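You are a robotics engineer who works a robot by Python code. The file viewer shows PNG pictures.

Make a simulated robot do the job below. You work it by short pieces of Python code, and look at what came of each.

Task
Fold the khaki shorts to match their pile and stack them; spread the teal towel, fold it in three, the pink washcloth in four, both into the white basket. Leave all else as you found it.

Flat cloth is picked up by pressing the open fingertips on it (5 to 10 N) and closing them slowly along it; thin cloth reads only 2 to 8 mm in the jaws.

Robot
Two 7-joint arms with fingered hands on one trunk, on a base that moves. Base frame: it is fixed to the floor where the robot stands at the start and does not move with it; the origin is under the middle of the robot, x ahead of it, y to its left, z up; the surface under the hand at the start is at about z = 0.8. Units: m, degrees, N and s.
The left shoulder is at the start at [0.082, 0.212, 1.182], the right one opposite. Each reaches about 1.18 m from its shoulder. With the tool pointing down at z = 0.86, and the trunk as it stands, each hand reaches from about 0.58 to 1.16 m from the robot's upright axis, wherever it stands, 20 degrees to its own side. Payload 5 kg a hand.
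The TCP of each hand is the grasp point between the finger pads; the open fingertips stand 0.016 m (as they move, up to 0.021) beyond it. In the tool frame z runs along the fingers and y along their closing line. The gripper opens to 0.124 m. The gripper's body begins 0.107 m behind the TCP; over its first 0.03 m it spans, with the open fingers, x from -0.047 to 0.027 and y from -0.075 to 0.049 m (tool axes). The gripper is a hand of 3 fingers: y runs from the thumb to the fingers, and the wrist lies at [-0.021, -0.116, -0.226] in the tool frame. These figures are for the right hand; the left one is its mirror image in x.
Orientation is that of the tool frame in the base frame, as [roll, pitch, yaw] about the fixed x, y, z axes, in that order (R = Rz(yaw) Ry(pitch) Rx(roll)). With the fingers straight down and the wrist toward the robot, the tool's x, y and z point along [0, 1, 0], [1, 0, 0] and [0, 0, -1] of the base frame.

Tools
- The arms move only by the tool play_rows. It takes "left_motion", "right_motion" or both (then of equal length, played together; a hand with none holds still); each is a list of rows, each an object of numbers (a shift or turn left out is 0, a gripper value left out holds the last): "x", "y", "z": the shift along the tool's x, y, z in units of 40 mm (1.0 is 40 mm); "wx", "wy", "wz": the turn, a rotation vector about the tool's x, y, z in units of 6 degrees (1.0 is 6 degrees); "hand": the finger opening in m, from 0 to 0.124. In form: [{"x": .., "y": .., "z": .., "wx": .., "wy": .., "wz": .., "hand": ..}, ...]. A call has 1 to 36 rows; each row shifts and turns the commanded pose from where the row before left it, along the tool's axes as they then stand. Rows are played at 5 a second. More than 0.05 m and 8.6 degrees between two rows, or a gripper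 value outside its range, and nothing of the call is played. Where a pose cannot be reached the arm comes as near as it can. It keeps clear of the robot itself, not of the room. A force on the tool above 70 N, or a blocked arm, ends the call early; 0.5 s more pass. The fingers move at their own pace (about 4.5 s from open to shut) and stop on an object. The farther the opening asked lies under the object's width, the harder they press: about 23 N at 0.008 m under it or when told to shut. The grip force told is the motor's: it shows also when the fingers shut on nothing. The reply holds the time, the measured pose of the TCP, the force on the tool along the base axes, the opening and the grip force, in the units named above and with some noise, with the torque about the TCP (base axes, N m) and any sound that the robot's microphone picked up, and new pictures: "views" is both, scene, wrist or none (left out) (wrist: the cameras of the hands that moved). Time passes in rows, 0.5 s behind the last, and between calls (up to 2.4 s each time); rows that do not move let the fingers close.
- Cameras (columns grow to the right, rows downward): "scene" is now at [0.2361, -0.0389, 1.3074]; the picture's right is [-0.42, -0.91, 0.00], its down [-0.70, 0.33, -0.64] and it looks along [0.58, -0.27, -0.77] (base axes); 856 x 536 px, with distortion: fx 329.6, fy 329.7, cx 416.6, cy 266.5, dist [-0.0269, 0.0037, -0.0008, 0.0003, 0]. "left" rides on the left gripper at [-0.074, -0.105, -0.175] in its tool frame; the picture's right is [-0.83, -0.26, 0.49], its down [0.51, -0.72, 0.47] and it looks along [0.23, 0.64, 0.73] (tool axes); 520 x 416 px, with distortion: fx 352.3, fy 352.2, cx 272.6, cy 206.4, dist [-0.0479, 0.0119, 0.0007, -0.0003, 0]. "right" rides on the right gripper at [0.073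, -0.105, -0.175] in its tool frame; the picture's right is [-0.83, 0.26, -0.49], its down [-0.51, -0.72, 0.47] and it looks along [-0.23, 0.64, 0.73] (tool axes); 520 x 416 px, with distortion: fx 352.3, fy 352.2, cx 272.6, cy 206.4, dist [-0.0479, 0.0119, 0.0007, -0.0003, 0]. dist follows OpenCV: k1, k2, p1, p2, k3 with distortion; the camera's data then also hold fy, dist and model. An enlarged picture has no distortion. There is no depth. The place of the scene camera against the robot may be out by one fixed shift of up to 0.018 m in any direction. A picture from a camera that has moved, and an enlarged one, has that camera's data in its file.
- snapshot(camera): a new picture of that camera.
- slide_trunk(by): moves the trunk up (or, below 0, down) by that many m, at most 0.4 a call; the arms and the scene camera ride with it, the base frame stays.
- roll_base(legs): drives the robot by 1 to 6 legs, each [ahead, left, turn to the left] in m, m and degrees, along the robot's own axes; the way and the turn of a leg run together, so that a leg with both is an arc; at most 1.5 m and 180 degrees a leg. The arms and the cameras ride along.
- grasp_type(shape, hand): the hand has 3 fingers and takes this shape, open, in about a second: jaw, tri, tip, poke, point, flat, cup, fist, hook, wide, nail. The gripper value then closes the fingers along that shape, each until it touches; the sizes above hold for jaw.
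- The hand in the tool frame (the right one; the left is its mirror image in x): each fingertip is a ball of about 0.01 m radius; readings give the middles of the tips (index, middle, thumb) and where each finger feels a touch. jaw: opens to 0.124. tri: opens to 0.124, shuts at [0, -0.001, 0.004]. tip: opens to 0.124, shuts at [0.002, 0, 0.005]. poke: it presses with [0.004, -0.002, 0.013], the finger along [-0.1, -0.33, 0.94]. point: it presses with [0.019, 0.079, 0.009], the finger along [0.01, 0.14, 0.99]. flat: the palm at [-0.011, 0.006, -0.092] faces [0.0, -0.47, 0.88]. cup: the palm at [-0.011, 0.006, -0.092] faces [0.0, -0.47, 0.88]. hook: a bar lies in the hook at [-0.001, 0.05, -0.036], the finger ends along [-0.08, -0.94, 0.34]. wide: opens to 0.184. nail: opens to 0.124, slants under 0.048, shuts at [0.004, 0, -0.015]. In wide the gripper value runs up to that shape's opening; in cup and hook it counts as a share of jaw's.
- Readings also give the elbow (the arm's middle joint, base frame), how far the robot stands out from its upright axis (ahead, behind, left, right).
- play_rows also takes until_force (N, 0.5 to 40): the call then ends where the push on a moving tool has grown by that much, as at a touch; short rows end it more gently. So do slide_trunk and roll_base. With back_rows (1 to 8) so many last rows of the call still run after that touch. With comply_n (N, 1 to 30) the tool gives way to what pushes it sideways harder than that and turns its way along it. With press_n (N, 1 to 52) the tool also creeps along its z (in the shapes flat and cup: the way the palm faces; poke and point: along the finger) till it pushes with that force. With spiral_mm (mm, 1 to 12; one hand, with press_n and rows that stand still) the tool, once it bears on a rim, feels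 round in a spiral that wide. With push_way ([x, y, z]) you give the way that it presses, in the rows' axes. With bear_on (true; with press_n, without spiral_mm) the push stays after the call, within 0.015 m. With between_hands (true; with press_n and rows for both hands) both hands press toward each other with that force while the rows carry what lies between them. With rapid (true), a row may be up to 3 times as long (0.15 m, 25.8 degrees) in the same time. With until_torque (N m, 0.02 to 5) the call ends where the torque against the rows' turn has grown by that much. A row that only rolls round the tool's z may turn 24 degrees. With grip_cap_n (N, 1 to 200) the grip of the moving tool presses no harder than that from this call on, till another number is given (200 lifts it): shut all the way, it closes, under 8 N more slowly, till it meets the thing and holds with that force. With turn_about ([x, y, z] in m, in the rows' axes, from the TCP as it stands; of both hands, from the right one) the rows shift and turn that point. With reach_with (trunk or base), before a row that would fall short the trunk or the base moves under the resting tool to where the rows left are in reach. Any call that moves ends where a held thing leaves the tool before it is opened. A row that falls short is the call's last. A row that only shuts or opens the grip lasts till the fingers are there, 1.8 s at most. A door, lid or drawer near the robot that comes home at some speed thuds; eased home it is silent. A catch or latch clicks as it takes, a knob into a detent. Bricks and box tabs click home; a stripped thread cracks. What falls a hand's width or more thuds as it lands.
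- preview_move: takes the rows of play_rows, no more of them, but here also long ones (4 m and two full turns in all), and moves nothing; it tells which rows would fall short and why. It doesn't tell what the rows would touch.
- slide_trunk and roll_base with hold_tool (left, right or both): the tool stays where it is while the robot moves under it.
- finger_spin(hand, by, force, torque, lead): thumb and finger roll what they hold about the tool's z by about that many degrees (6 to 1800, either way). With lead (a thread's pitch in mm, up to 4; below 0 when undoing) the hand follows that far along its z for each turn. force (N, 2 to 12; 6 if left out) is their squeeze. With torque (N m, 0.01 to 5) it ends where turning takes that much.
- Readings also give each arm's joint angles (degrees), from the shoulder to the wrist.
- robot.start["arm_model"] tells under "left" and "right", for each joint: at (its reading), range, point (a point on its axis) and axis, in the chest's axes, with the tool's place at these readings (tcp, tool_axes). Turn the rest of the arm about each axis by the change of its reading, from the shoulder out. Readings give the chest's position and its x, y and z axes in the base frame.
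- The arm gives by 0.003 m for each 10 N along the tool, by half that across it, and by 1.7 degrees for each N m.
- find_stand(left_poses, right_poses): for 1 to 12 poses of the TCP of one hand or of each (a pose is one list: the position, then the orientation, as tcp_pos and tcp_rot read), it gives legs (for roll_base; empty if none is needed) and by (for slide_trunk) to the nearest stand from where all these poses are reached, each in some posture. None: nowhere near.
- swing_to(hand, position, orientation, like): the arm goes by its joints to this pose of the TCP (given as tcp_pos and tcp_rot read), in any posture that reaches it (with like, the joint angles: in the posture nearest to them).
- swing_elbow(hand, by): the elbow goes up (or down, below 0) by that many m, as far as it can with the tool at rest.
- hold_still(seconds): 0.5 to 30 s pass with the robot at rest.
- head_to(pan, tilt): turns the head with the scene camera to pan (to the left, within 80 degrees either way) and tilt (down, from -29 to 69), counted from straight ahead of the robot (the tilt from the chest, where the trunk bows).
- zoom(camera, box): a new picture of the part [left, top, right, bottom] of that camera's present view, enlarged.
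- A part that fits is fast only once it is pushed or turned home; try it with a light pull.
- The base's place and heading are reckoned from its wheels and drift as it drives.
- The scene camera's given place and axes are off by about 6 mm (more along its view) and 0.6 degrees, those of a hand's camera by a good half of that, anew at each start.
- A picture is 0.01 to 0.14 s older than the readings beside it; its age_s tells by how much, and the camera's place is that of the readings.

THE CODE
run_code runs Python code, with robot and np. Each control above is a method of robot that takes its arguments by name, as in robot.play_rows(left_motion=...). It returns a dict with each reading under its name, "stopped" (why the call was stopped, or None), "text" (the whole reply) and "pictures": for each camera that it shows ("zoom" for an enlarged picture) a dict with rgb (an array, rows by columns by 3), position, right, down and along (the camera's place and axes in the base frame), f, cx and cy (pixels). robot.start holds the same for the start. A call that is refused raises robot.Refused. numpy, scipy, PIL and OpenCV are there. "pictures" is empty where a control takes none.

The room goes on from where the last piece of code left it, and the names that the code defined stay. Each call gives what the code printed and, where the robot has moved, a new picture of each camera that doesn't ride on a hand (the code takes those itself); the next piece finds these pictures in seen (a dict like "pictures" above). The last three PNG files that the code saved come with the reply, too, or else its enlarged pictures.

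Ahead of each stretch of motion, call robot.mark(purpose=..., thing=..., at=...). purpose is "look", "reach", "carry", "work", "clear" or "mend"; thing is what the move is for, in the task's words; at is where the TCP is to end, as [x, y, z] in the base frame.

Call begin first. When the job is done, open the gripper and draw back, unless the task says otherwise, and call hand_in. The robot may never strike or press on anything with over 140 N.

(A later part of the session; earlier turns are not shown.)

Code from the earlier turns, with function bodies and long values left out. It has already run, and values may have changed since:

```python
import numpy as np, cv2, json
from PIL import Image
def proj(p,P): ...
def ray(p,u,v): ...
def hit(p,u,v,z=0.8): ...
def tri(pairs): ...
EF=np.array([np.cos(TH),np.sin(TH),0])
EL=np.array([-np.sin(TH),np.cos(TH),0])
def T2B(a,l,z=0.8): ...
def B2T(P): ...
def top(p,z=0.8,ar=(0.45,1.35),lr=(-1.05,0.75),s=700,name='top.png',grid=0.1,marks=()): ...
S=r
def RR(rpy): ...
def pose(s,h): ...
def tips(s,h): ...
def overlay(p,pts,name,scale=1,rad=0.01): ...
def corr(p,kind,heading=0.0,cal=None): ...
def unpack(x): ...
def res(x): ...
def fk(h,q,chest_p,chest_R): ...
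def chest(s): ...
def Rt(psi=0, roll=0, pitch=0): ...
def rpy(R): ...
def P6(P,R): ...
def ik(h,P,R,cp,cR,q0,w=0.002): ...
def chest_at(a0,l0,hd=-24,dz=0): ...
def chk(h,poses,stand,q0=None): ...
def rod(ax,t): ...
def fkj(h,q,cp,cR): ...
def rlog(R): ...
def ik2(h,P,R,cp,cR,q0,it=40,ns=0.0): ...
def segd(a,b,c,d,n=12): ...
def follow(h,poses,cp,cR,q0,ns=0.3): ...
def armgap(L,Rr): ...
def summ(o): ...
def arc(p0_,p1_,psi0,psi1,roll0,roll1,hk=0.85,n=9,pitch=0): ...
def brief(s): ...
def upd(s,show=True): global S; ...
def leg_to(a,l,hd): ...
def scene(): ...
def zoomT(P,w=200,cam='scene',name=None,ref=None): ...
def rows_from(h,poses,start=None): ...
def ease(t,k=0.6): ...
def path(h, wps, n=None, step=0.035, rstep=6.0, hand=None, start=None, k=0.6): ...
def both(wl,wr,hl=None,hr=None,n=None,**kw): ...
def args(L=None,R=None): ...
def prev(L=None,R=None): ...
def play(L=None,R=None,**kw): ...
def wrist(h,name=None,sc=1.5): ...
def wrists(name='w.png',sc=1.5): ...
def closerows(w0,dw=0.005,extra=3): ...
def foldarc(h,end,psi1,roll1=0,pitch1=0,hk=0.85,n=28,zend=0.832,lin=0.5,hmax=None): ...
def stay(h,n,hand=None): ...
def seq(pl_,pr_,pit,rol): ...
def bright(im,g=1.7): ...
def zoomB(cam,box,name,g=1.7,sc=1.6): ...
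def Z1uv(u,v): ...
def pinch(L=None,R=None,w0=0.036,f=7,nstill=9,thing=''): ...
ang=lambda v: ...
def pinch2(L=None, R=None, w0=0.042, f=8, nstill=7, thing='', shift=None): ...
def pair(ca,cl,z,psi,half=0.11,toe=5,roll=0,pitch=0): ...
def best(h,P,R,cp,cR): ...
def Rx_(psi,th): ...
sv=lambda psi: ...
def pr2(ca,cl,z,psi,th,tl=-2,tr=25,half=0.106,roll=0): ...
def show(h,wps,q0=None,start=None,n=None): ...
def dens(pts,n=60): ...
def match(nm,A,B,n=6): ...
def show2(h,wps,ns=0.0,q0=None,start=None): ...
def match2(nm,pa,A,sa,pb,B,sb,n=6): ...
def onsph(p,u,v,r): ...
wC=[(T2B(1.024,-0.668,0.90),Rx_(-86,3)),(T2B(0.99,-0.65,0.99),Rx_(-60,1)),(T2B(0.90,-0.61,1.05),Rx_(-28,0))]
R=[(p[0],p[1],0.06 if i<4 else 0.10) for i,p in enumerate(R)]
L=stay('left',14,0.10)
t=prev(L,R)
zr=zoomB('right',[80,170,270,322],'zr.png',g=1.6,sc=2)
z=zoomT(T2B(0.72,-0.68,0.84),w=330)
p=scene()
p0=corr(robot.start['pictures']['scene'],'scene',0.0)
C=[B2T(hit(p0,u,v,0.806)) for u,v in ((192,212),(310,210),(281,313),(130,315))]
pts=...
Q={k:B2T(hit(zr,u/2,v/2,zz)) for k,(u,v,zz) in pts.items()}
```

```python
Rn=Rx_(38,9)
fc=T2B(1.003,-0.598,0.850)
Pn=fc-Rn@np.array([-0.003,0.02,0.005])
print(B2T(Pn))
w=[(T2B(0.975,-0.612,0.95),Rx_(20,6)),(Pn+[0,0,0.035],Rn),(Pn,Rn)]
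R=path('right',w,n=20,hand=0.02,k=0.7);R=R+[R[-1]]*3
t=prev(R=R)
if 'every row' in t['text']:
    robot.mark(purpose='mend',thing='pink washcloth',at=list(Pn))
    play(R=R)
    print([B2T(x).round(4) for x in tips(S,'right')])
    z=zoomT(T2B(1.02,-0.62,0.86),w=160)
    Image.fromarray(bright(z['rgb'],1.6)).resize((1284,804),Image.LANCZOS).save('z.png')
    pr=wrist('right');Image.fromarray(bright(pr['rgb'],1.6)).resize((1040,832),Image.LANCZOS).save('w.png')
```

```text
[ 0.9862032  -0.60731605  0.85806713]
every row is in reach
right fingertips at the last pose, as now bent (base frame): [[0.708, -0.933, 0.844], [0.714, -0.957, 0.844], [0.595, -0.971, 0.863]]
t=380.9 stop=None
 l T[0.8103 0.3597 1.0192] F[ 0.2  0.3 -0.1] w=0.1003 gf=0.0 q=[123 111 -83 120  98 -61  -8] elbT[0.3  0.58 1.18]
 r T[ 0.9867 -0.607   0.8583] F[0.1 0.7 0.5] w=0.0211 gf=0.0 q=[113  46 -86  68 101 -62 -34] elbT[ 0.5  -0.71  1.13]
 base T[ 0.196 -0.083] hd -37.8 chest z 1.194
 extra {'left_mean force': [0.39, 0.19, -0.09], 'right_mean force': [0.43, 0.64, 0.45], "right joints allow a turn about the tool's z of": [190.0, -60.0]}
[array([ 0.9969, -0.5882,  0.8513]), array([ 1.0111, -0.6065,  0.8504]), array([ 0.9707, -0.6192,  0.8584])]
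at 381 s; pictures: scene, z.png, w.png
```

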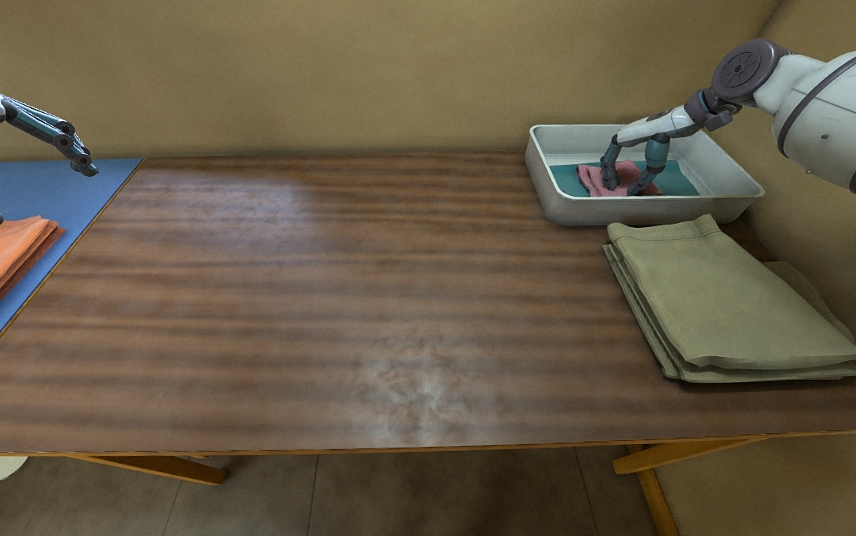

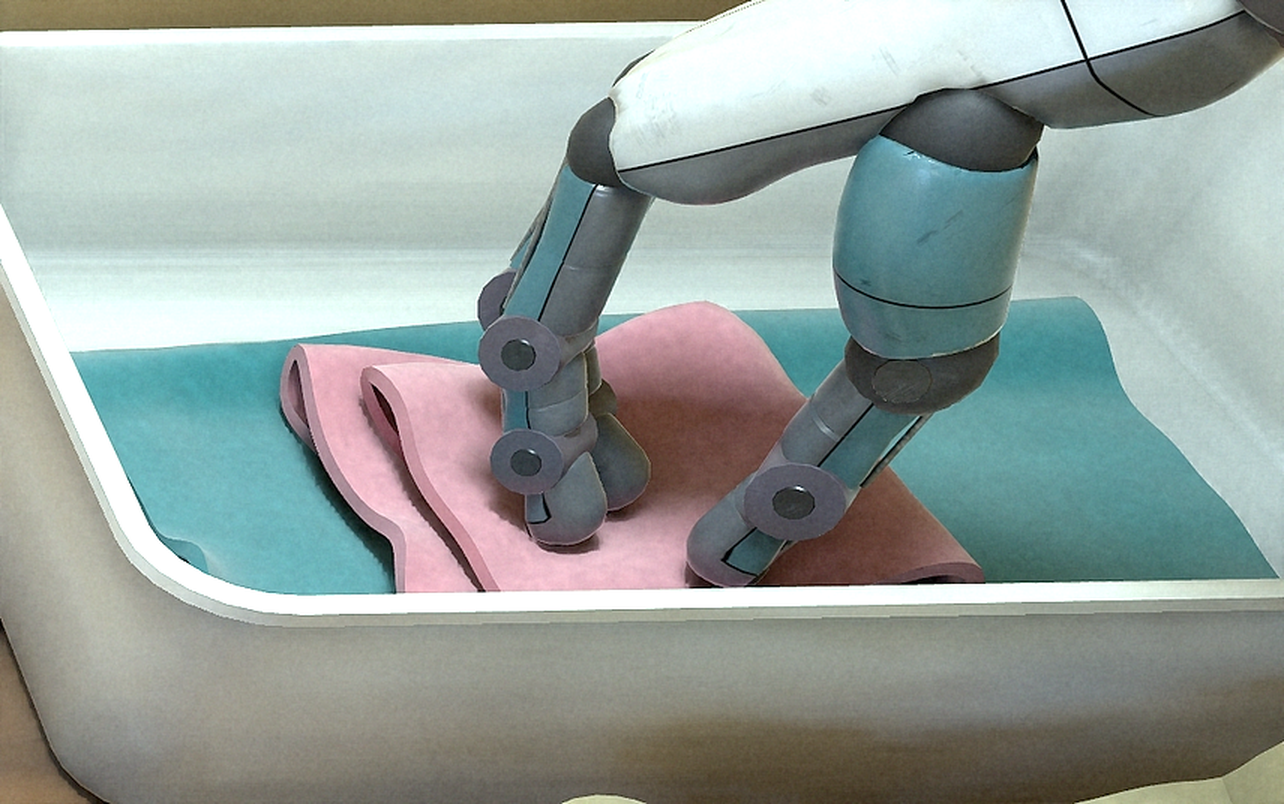

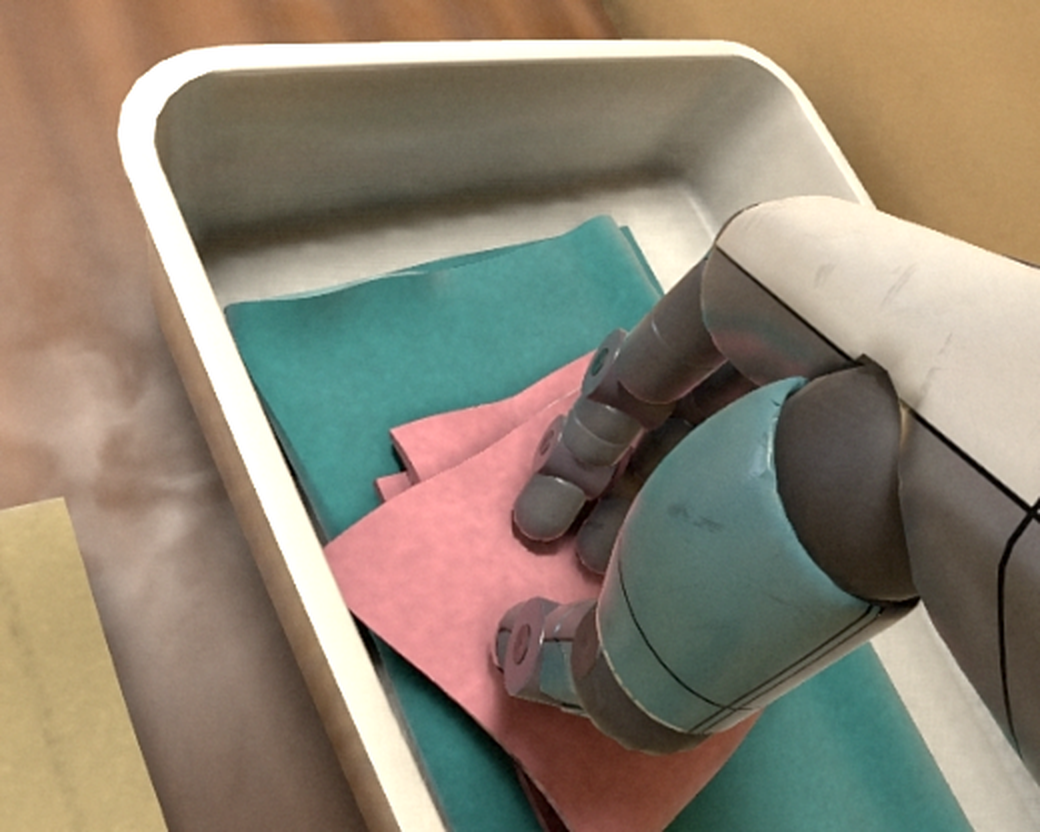

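```python
zb,prb=z,pr
P1=Pn+0.016*EF+0.013*EL
R=path('right',[(P1,Rn)],n=6,start=(Pn,Rn),k=0.4)
play(R=R)
z=zoomT(T2B(1.02,-0.62,0.86),w=160)
Image.fromarray(bright(z['rgb'],1.6)).resize((1284,804),Image.LANCZOS).save('z.png')
pr=wrist('right');Image.fromarray(bright(pr['rgb'],1.6)).resize((1040,832),Image.LANCZOS).save('w.png')
ims=[]
for q in(prb,pr):
    top(q,z=0.833,ar=(0.90,1.12),lr=(-0.72,-0.46),s=2500,name='t1.png',grid=0.02);ims.append(bright(np.array(Image.open('t1.png')),1.6))
Image.fromarray(np.hstack(ims)).save('t1.png')
```

```text
t=382.6 stop=None
 l T[0.8101 0.3597 1.0193] F[ 0.3  0.5 -0.1] w=0.1003 gf=0.0 q=[123 111 -83 120  98 -61  -8] elbT[0.31 0.58 1.18]
 r T[ 1.0015 -0.5936  0.8585] F[-0.2  0.5  0.3] w=0.0209 gf=0.0 q=[114  44 -88  67 101 -61 -33] elbT[ 0.51 -0.7   1.14]
 base T[ 0.196 -0.083] hd -37.8 chest z 1.193
 extra {"right joints allow a turn about the tool's z of": [190.0, -60.0]}
at 383 s; pictures: scene, z.png, w.png, t1.png
```

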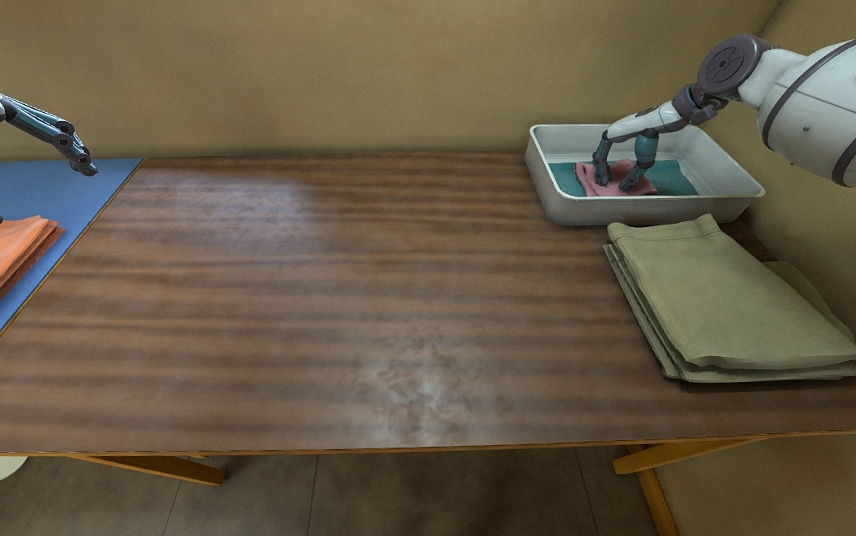

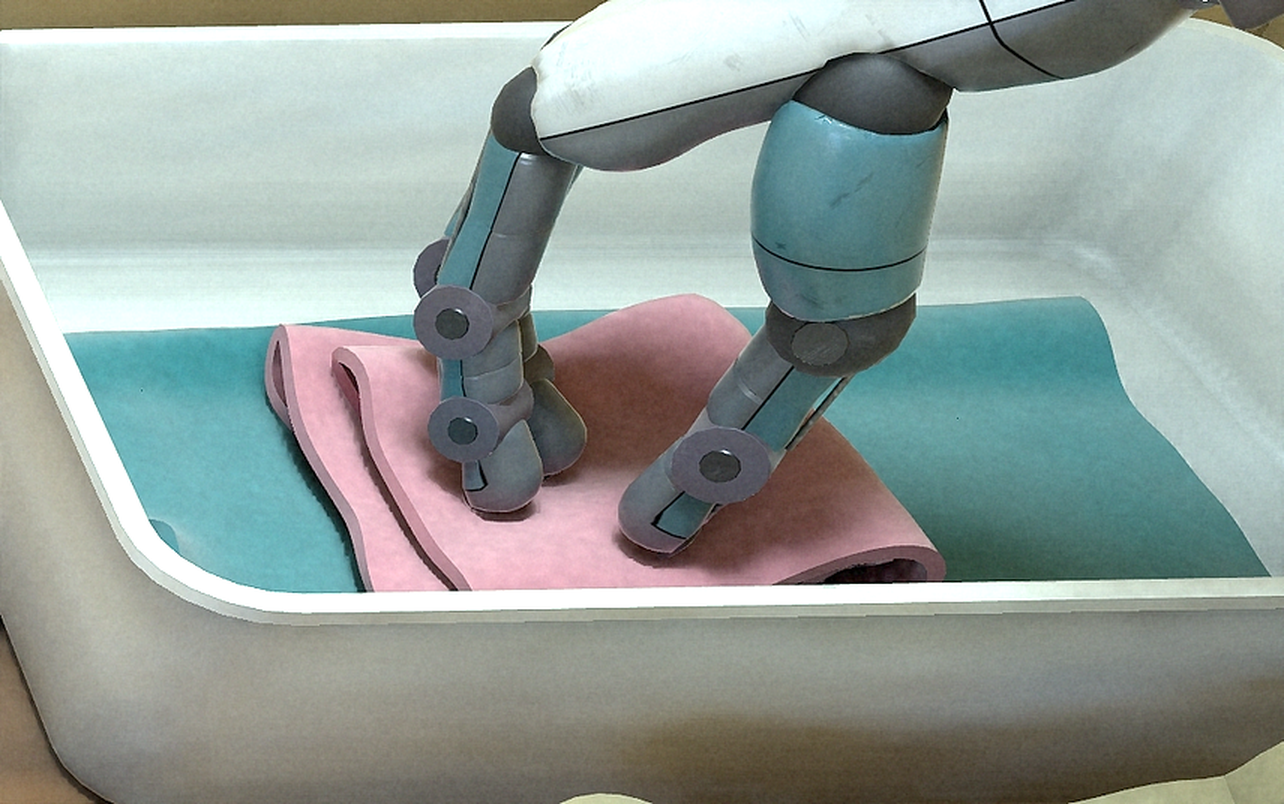

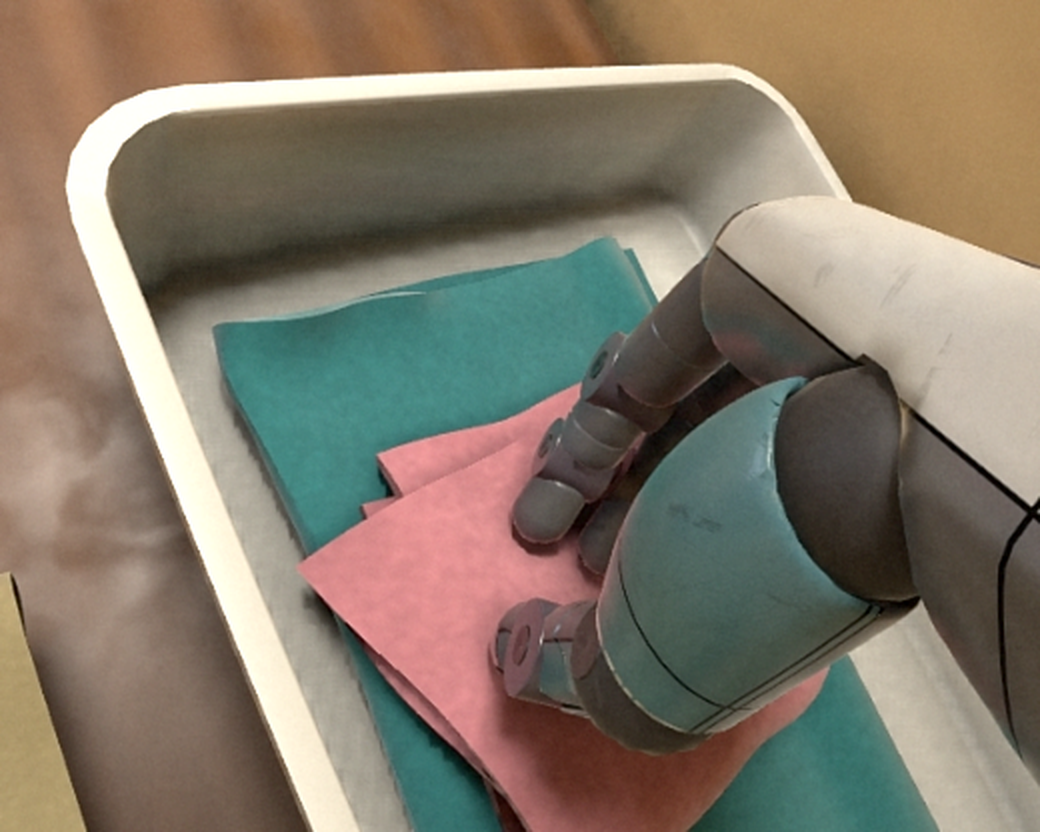

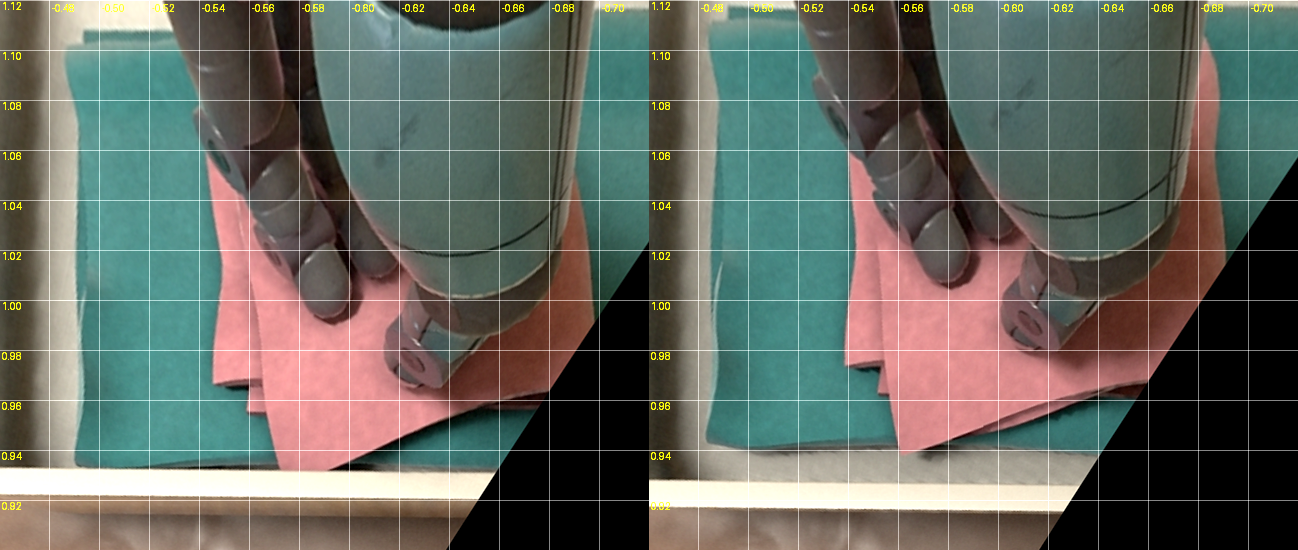

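```python
P2=P1+0.014*EF+0.011*EL+np.array([0,0,0.0008])
R1=path('right',[(P2,Rn)],n=5,start=(P1,Rn),k=0.4)
R1=R1+[R1[-1]]
Pend=T2B(0.90,-0.61,1.05)
R2=path('right',[(P2+[0,0,0.05],Rn),(T2B(0.97,-0.595,0.99),Rx_(10,4)),(Pend,Rx_(-20,0))],n=14,start=(P2,Rn))
R2=[(p[0],p[1],0.02 if i<4 else 0.10) for i,p in enumerate(R2)]
t=prev(R=R1+R2)
if 'every row' in t['text']:
    play(R=R1)
    robot.mark(purpose='clear',thing='pink washcloth',at=list(Pend))
    play(R=R2)
    z=zoomT(T2B(1.02,-0.63,0.85),w=190)
    Image.fromarray(bright(z['rgb'],1.6)).resize((1284,804),Image.LANCZOS).save('z.png')
    pr=wrist('right');Image.fromarray(bright(pr['rgb'],1.6)).resize((1040,832),Image.LANCZOS).save('w.png')
    top(pr,z=0.833,ar=(0.88,1.22),lr=(-0.90,-0.42),s=2000,name='t1.png',grid=0.02)
    Image.fromarray(bright(np.array(Image.open('t1.png')),1.6)).save('t1.png')
```

```text
every row is in reach
right fingertips at the last pose, as now bent (base frame): [[0.594, -0.931, 1.044], [0.577, -0.95, 1.044], [0.56, -0.91, 1.046]]
t=384.2 stop=None
 l T[0.8102 0.3595 1.0193] F[0.2 0.4 0. ] w=0.1003 gf=0.1 q=[123 111 -83 120  98 -61  -8] elbT[0.31 0.58 1.18]
 r T[ 1.0166 -0.5841  0.8581] F[-0.6  0.5  0.3] w=0.0168 gf=0.9 q=[114  42 -87  64 101 -62 -34] elbT[ 0.53 -0.68  1.14]
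 base T[ 0.196 -0.083] hd -37.8 chest z 1.193
 extra {"right joints allow a turn about the tool's z of": [180.0, -50.0]}
t=387.5 stop=None
 l T[0.8103 0.3598 1.0192] F[ 0.4  0.3 -0.2] w=0.1003 gf=0.1 q=[123 111 -84 120  98 -61  -8] elbT[0.3  0.58 1.18]
 r T[ 0.8998 -0.6093  1.0499] F[ 0.1  0.7 -0.4] w=0.1025 gf=0.0 q=[131  62 -92 104  68 -71  52] elbT[ 0.38 -0.77  1.23]
 base T[ 0.196 -0.083] hd -37.8 chest z 1.195
 extra {"right joints allow a turn about the tool's z of": [150.0, -190.0]}
at 387 s; pictures: scene, z.png, w.png, t1.png
```

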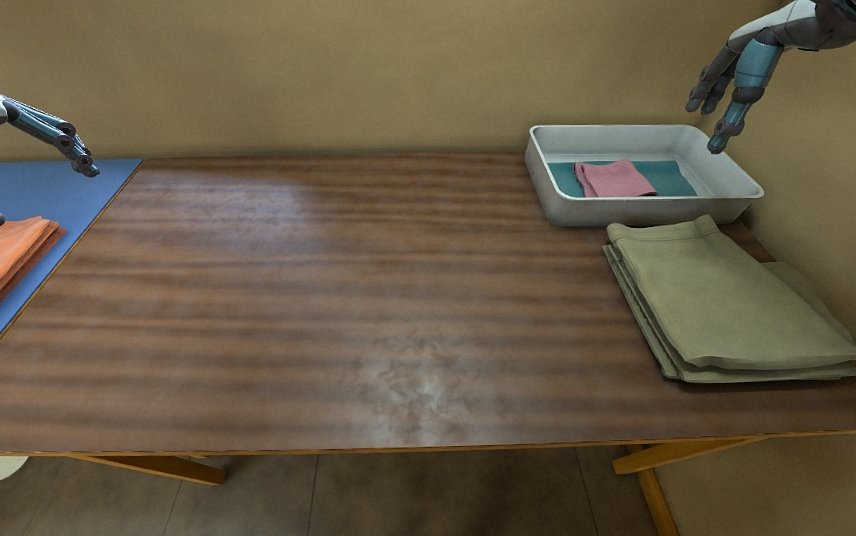

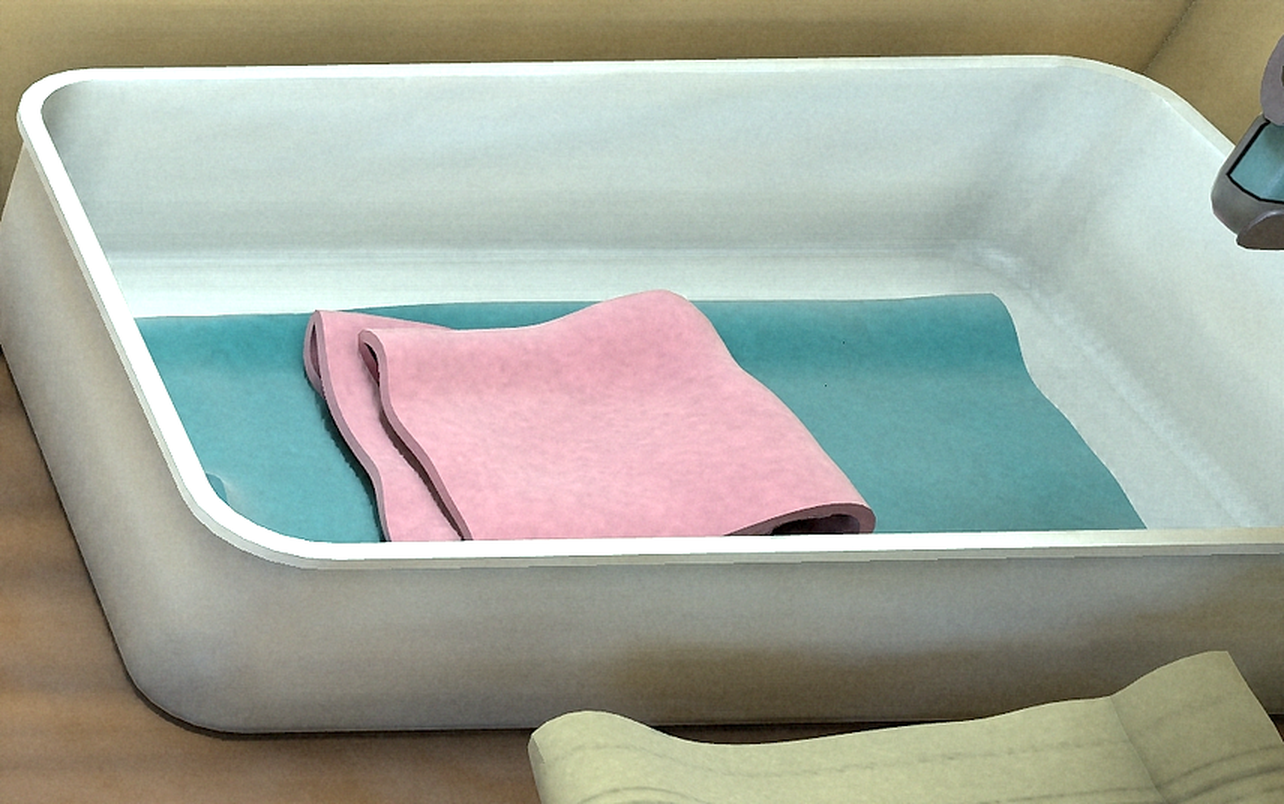

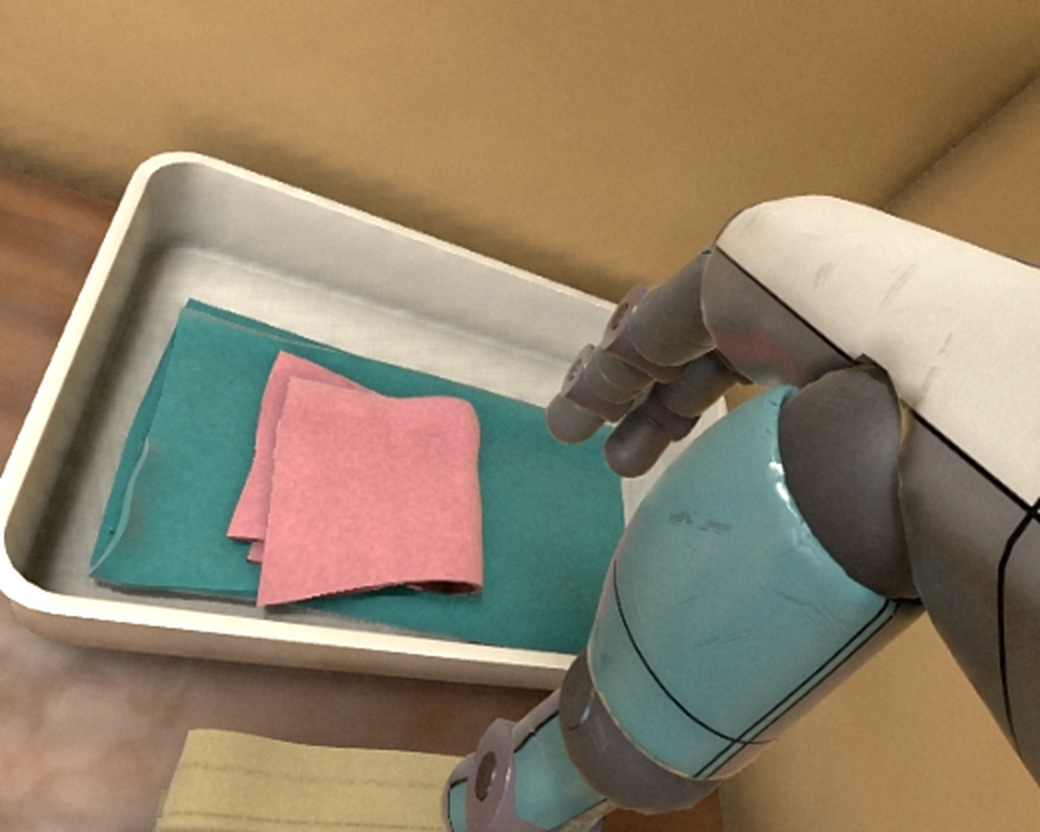

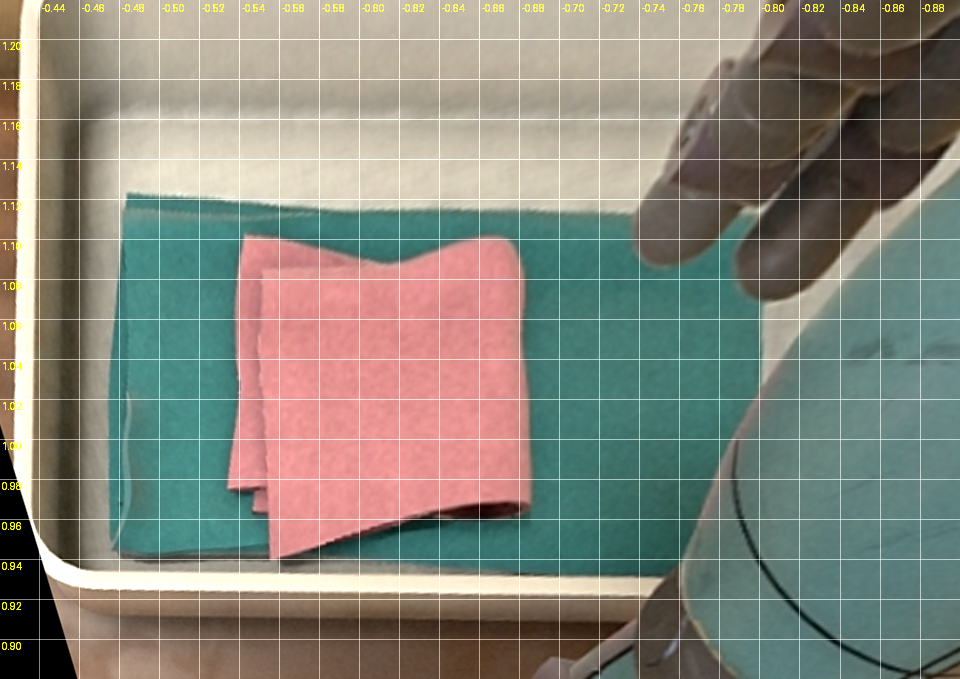

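Request:
hand_in()

```text
Handed in.
```

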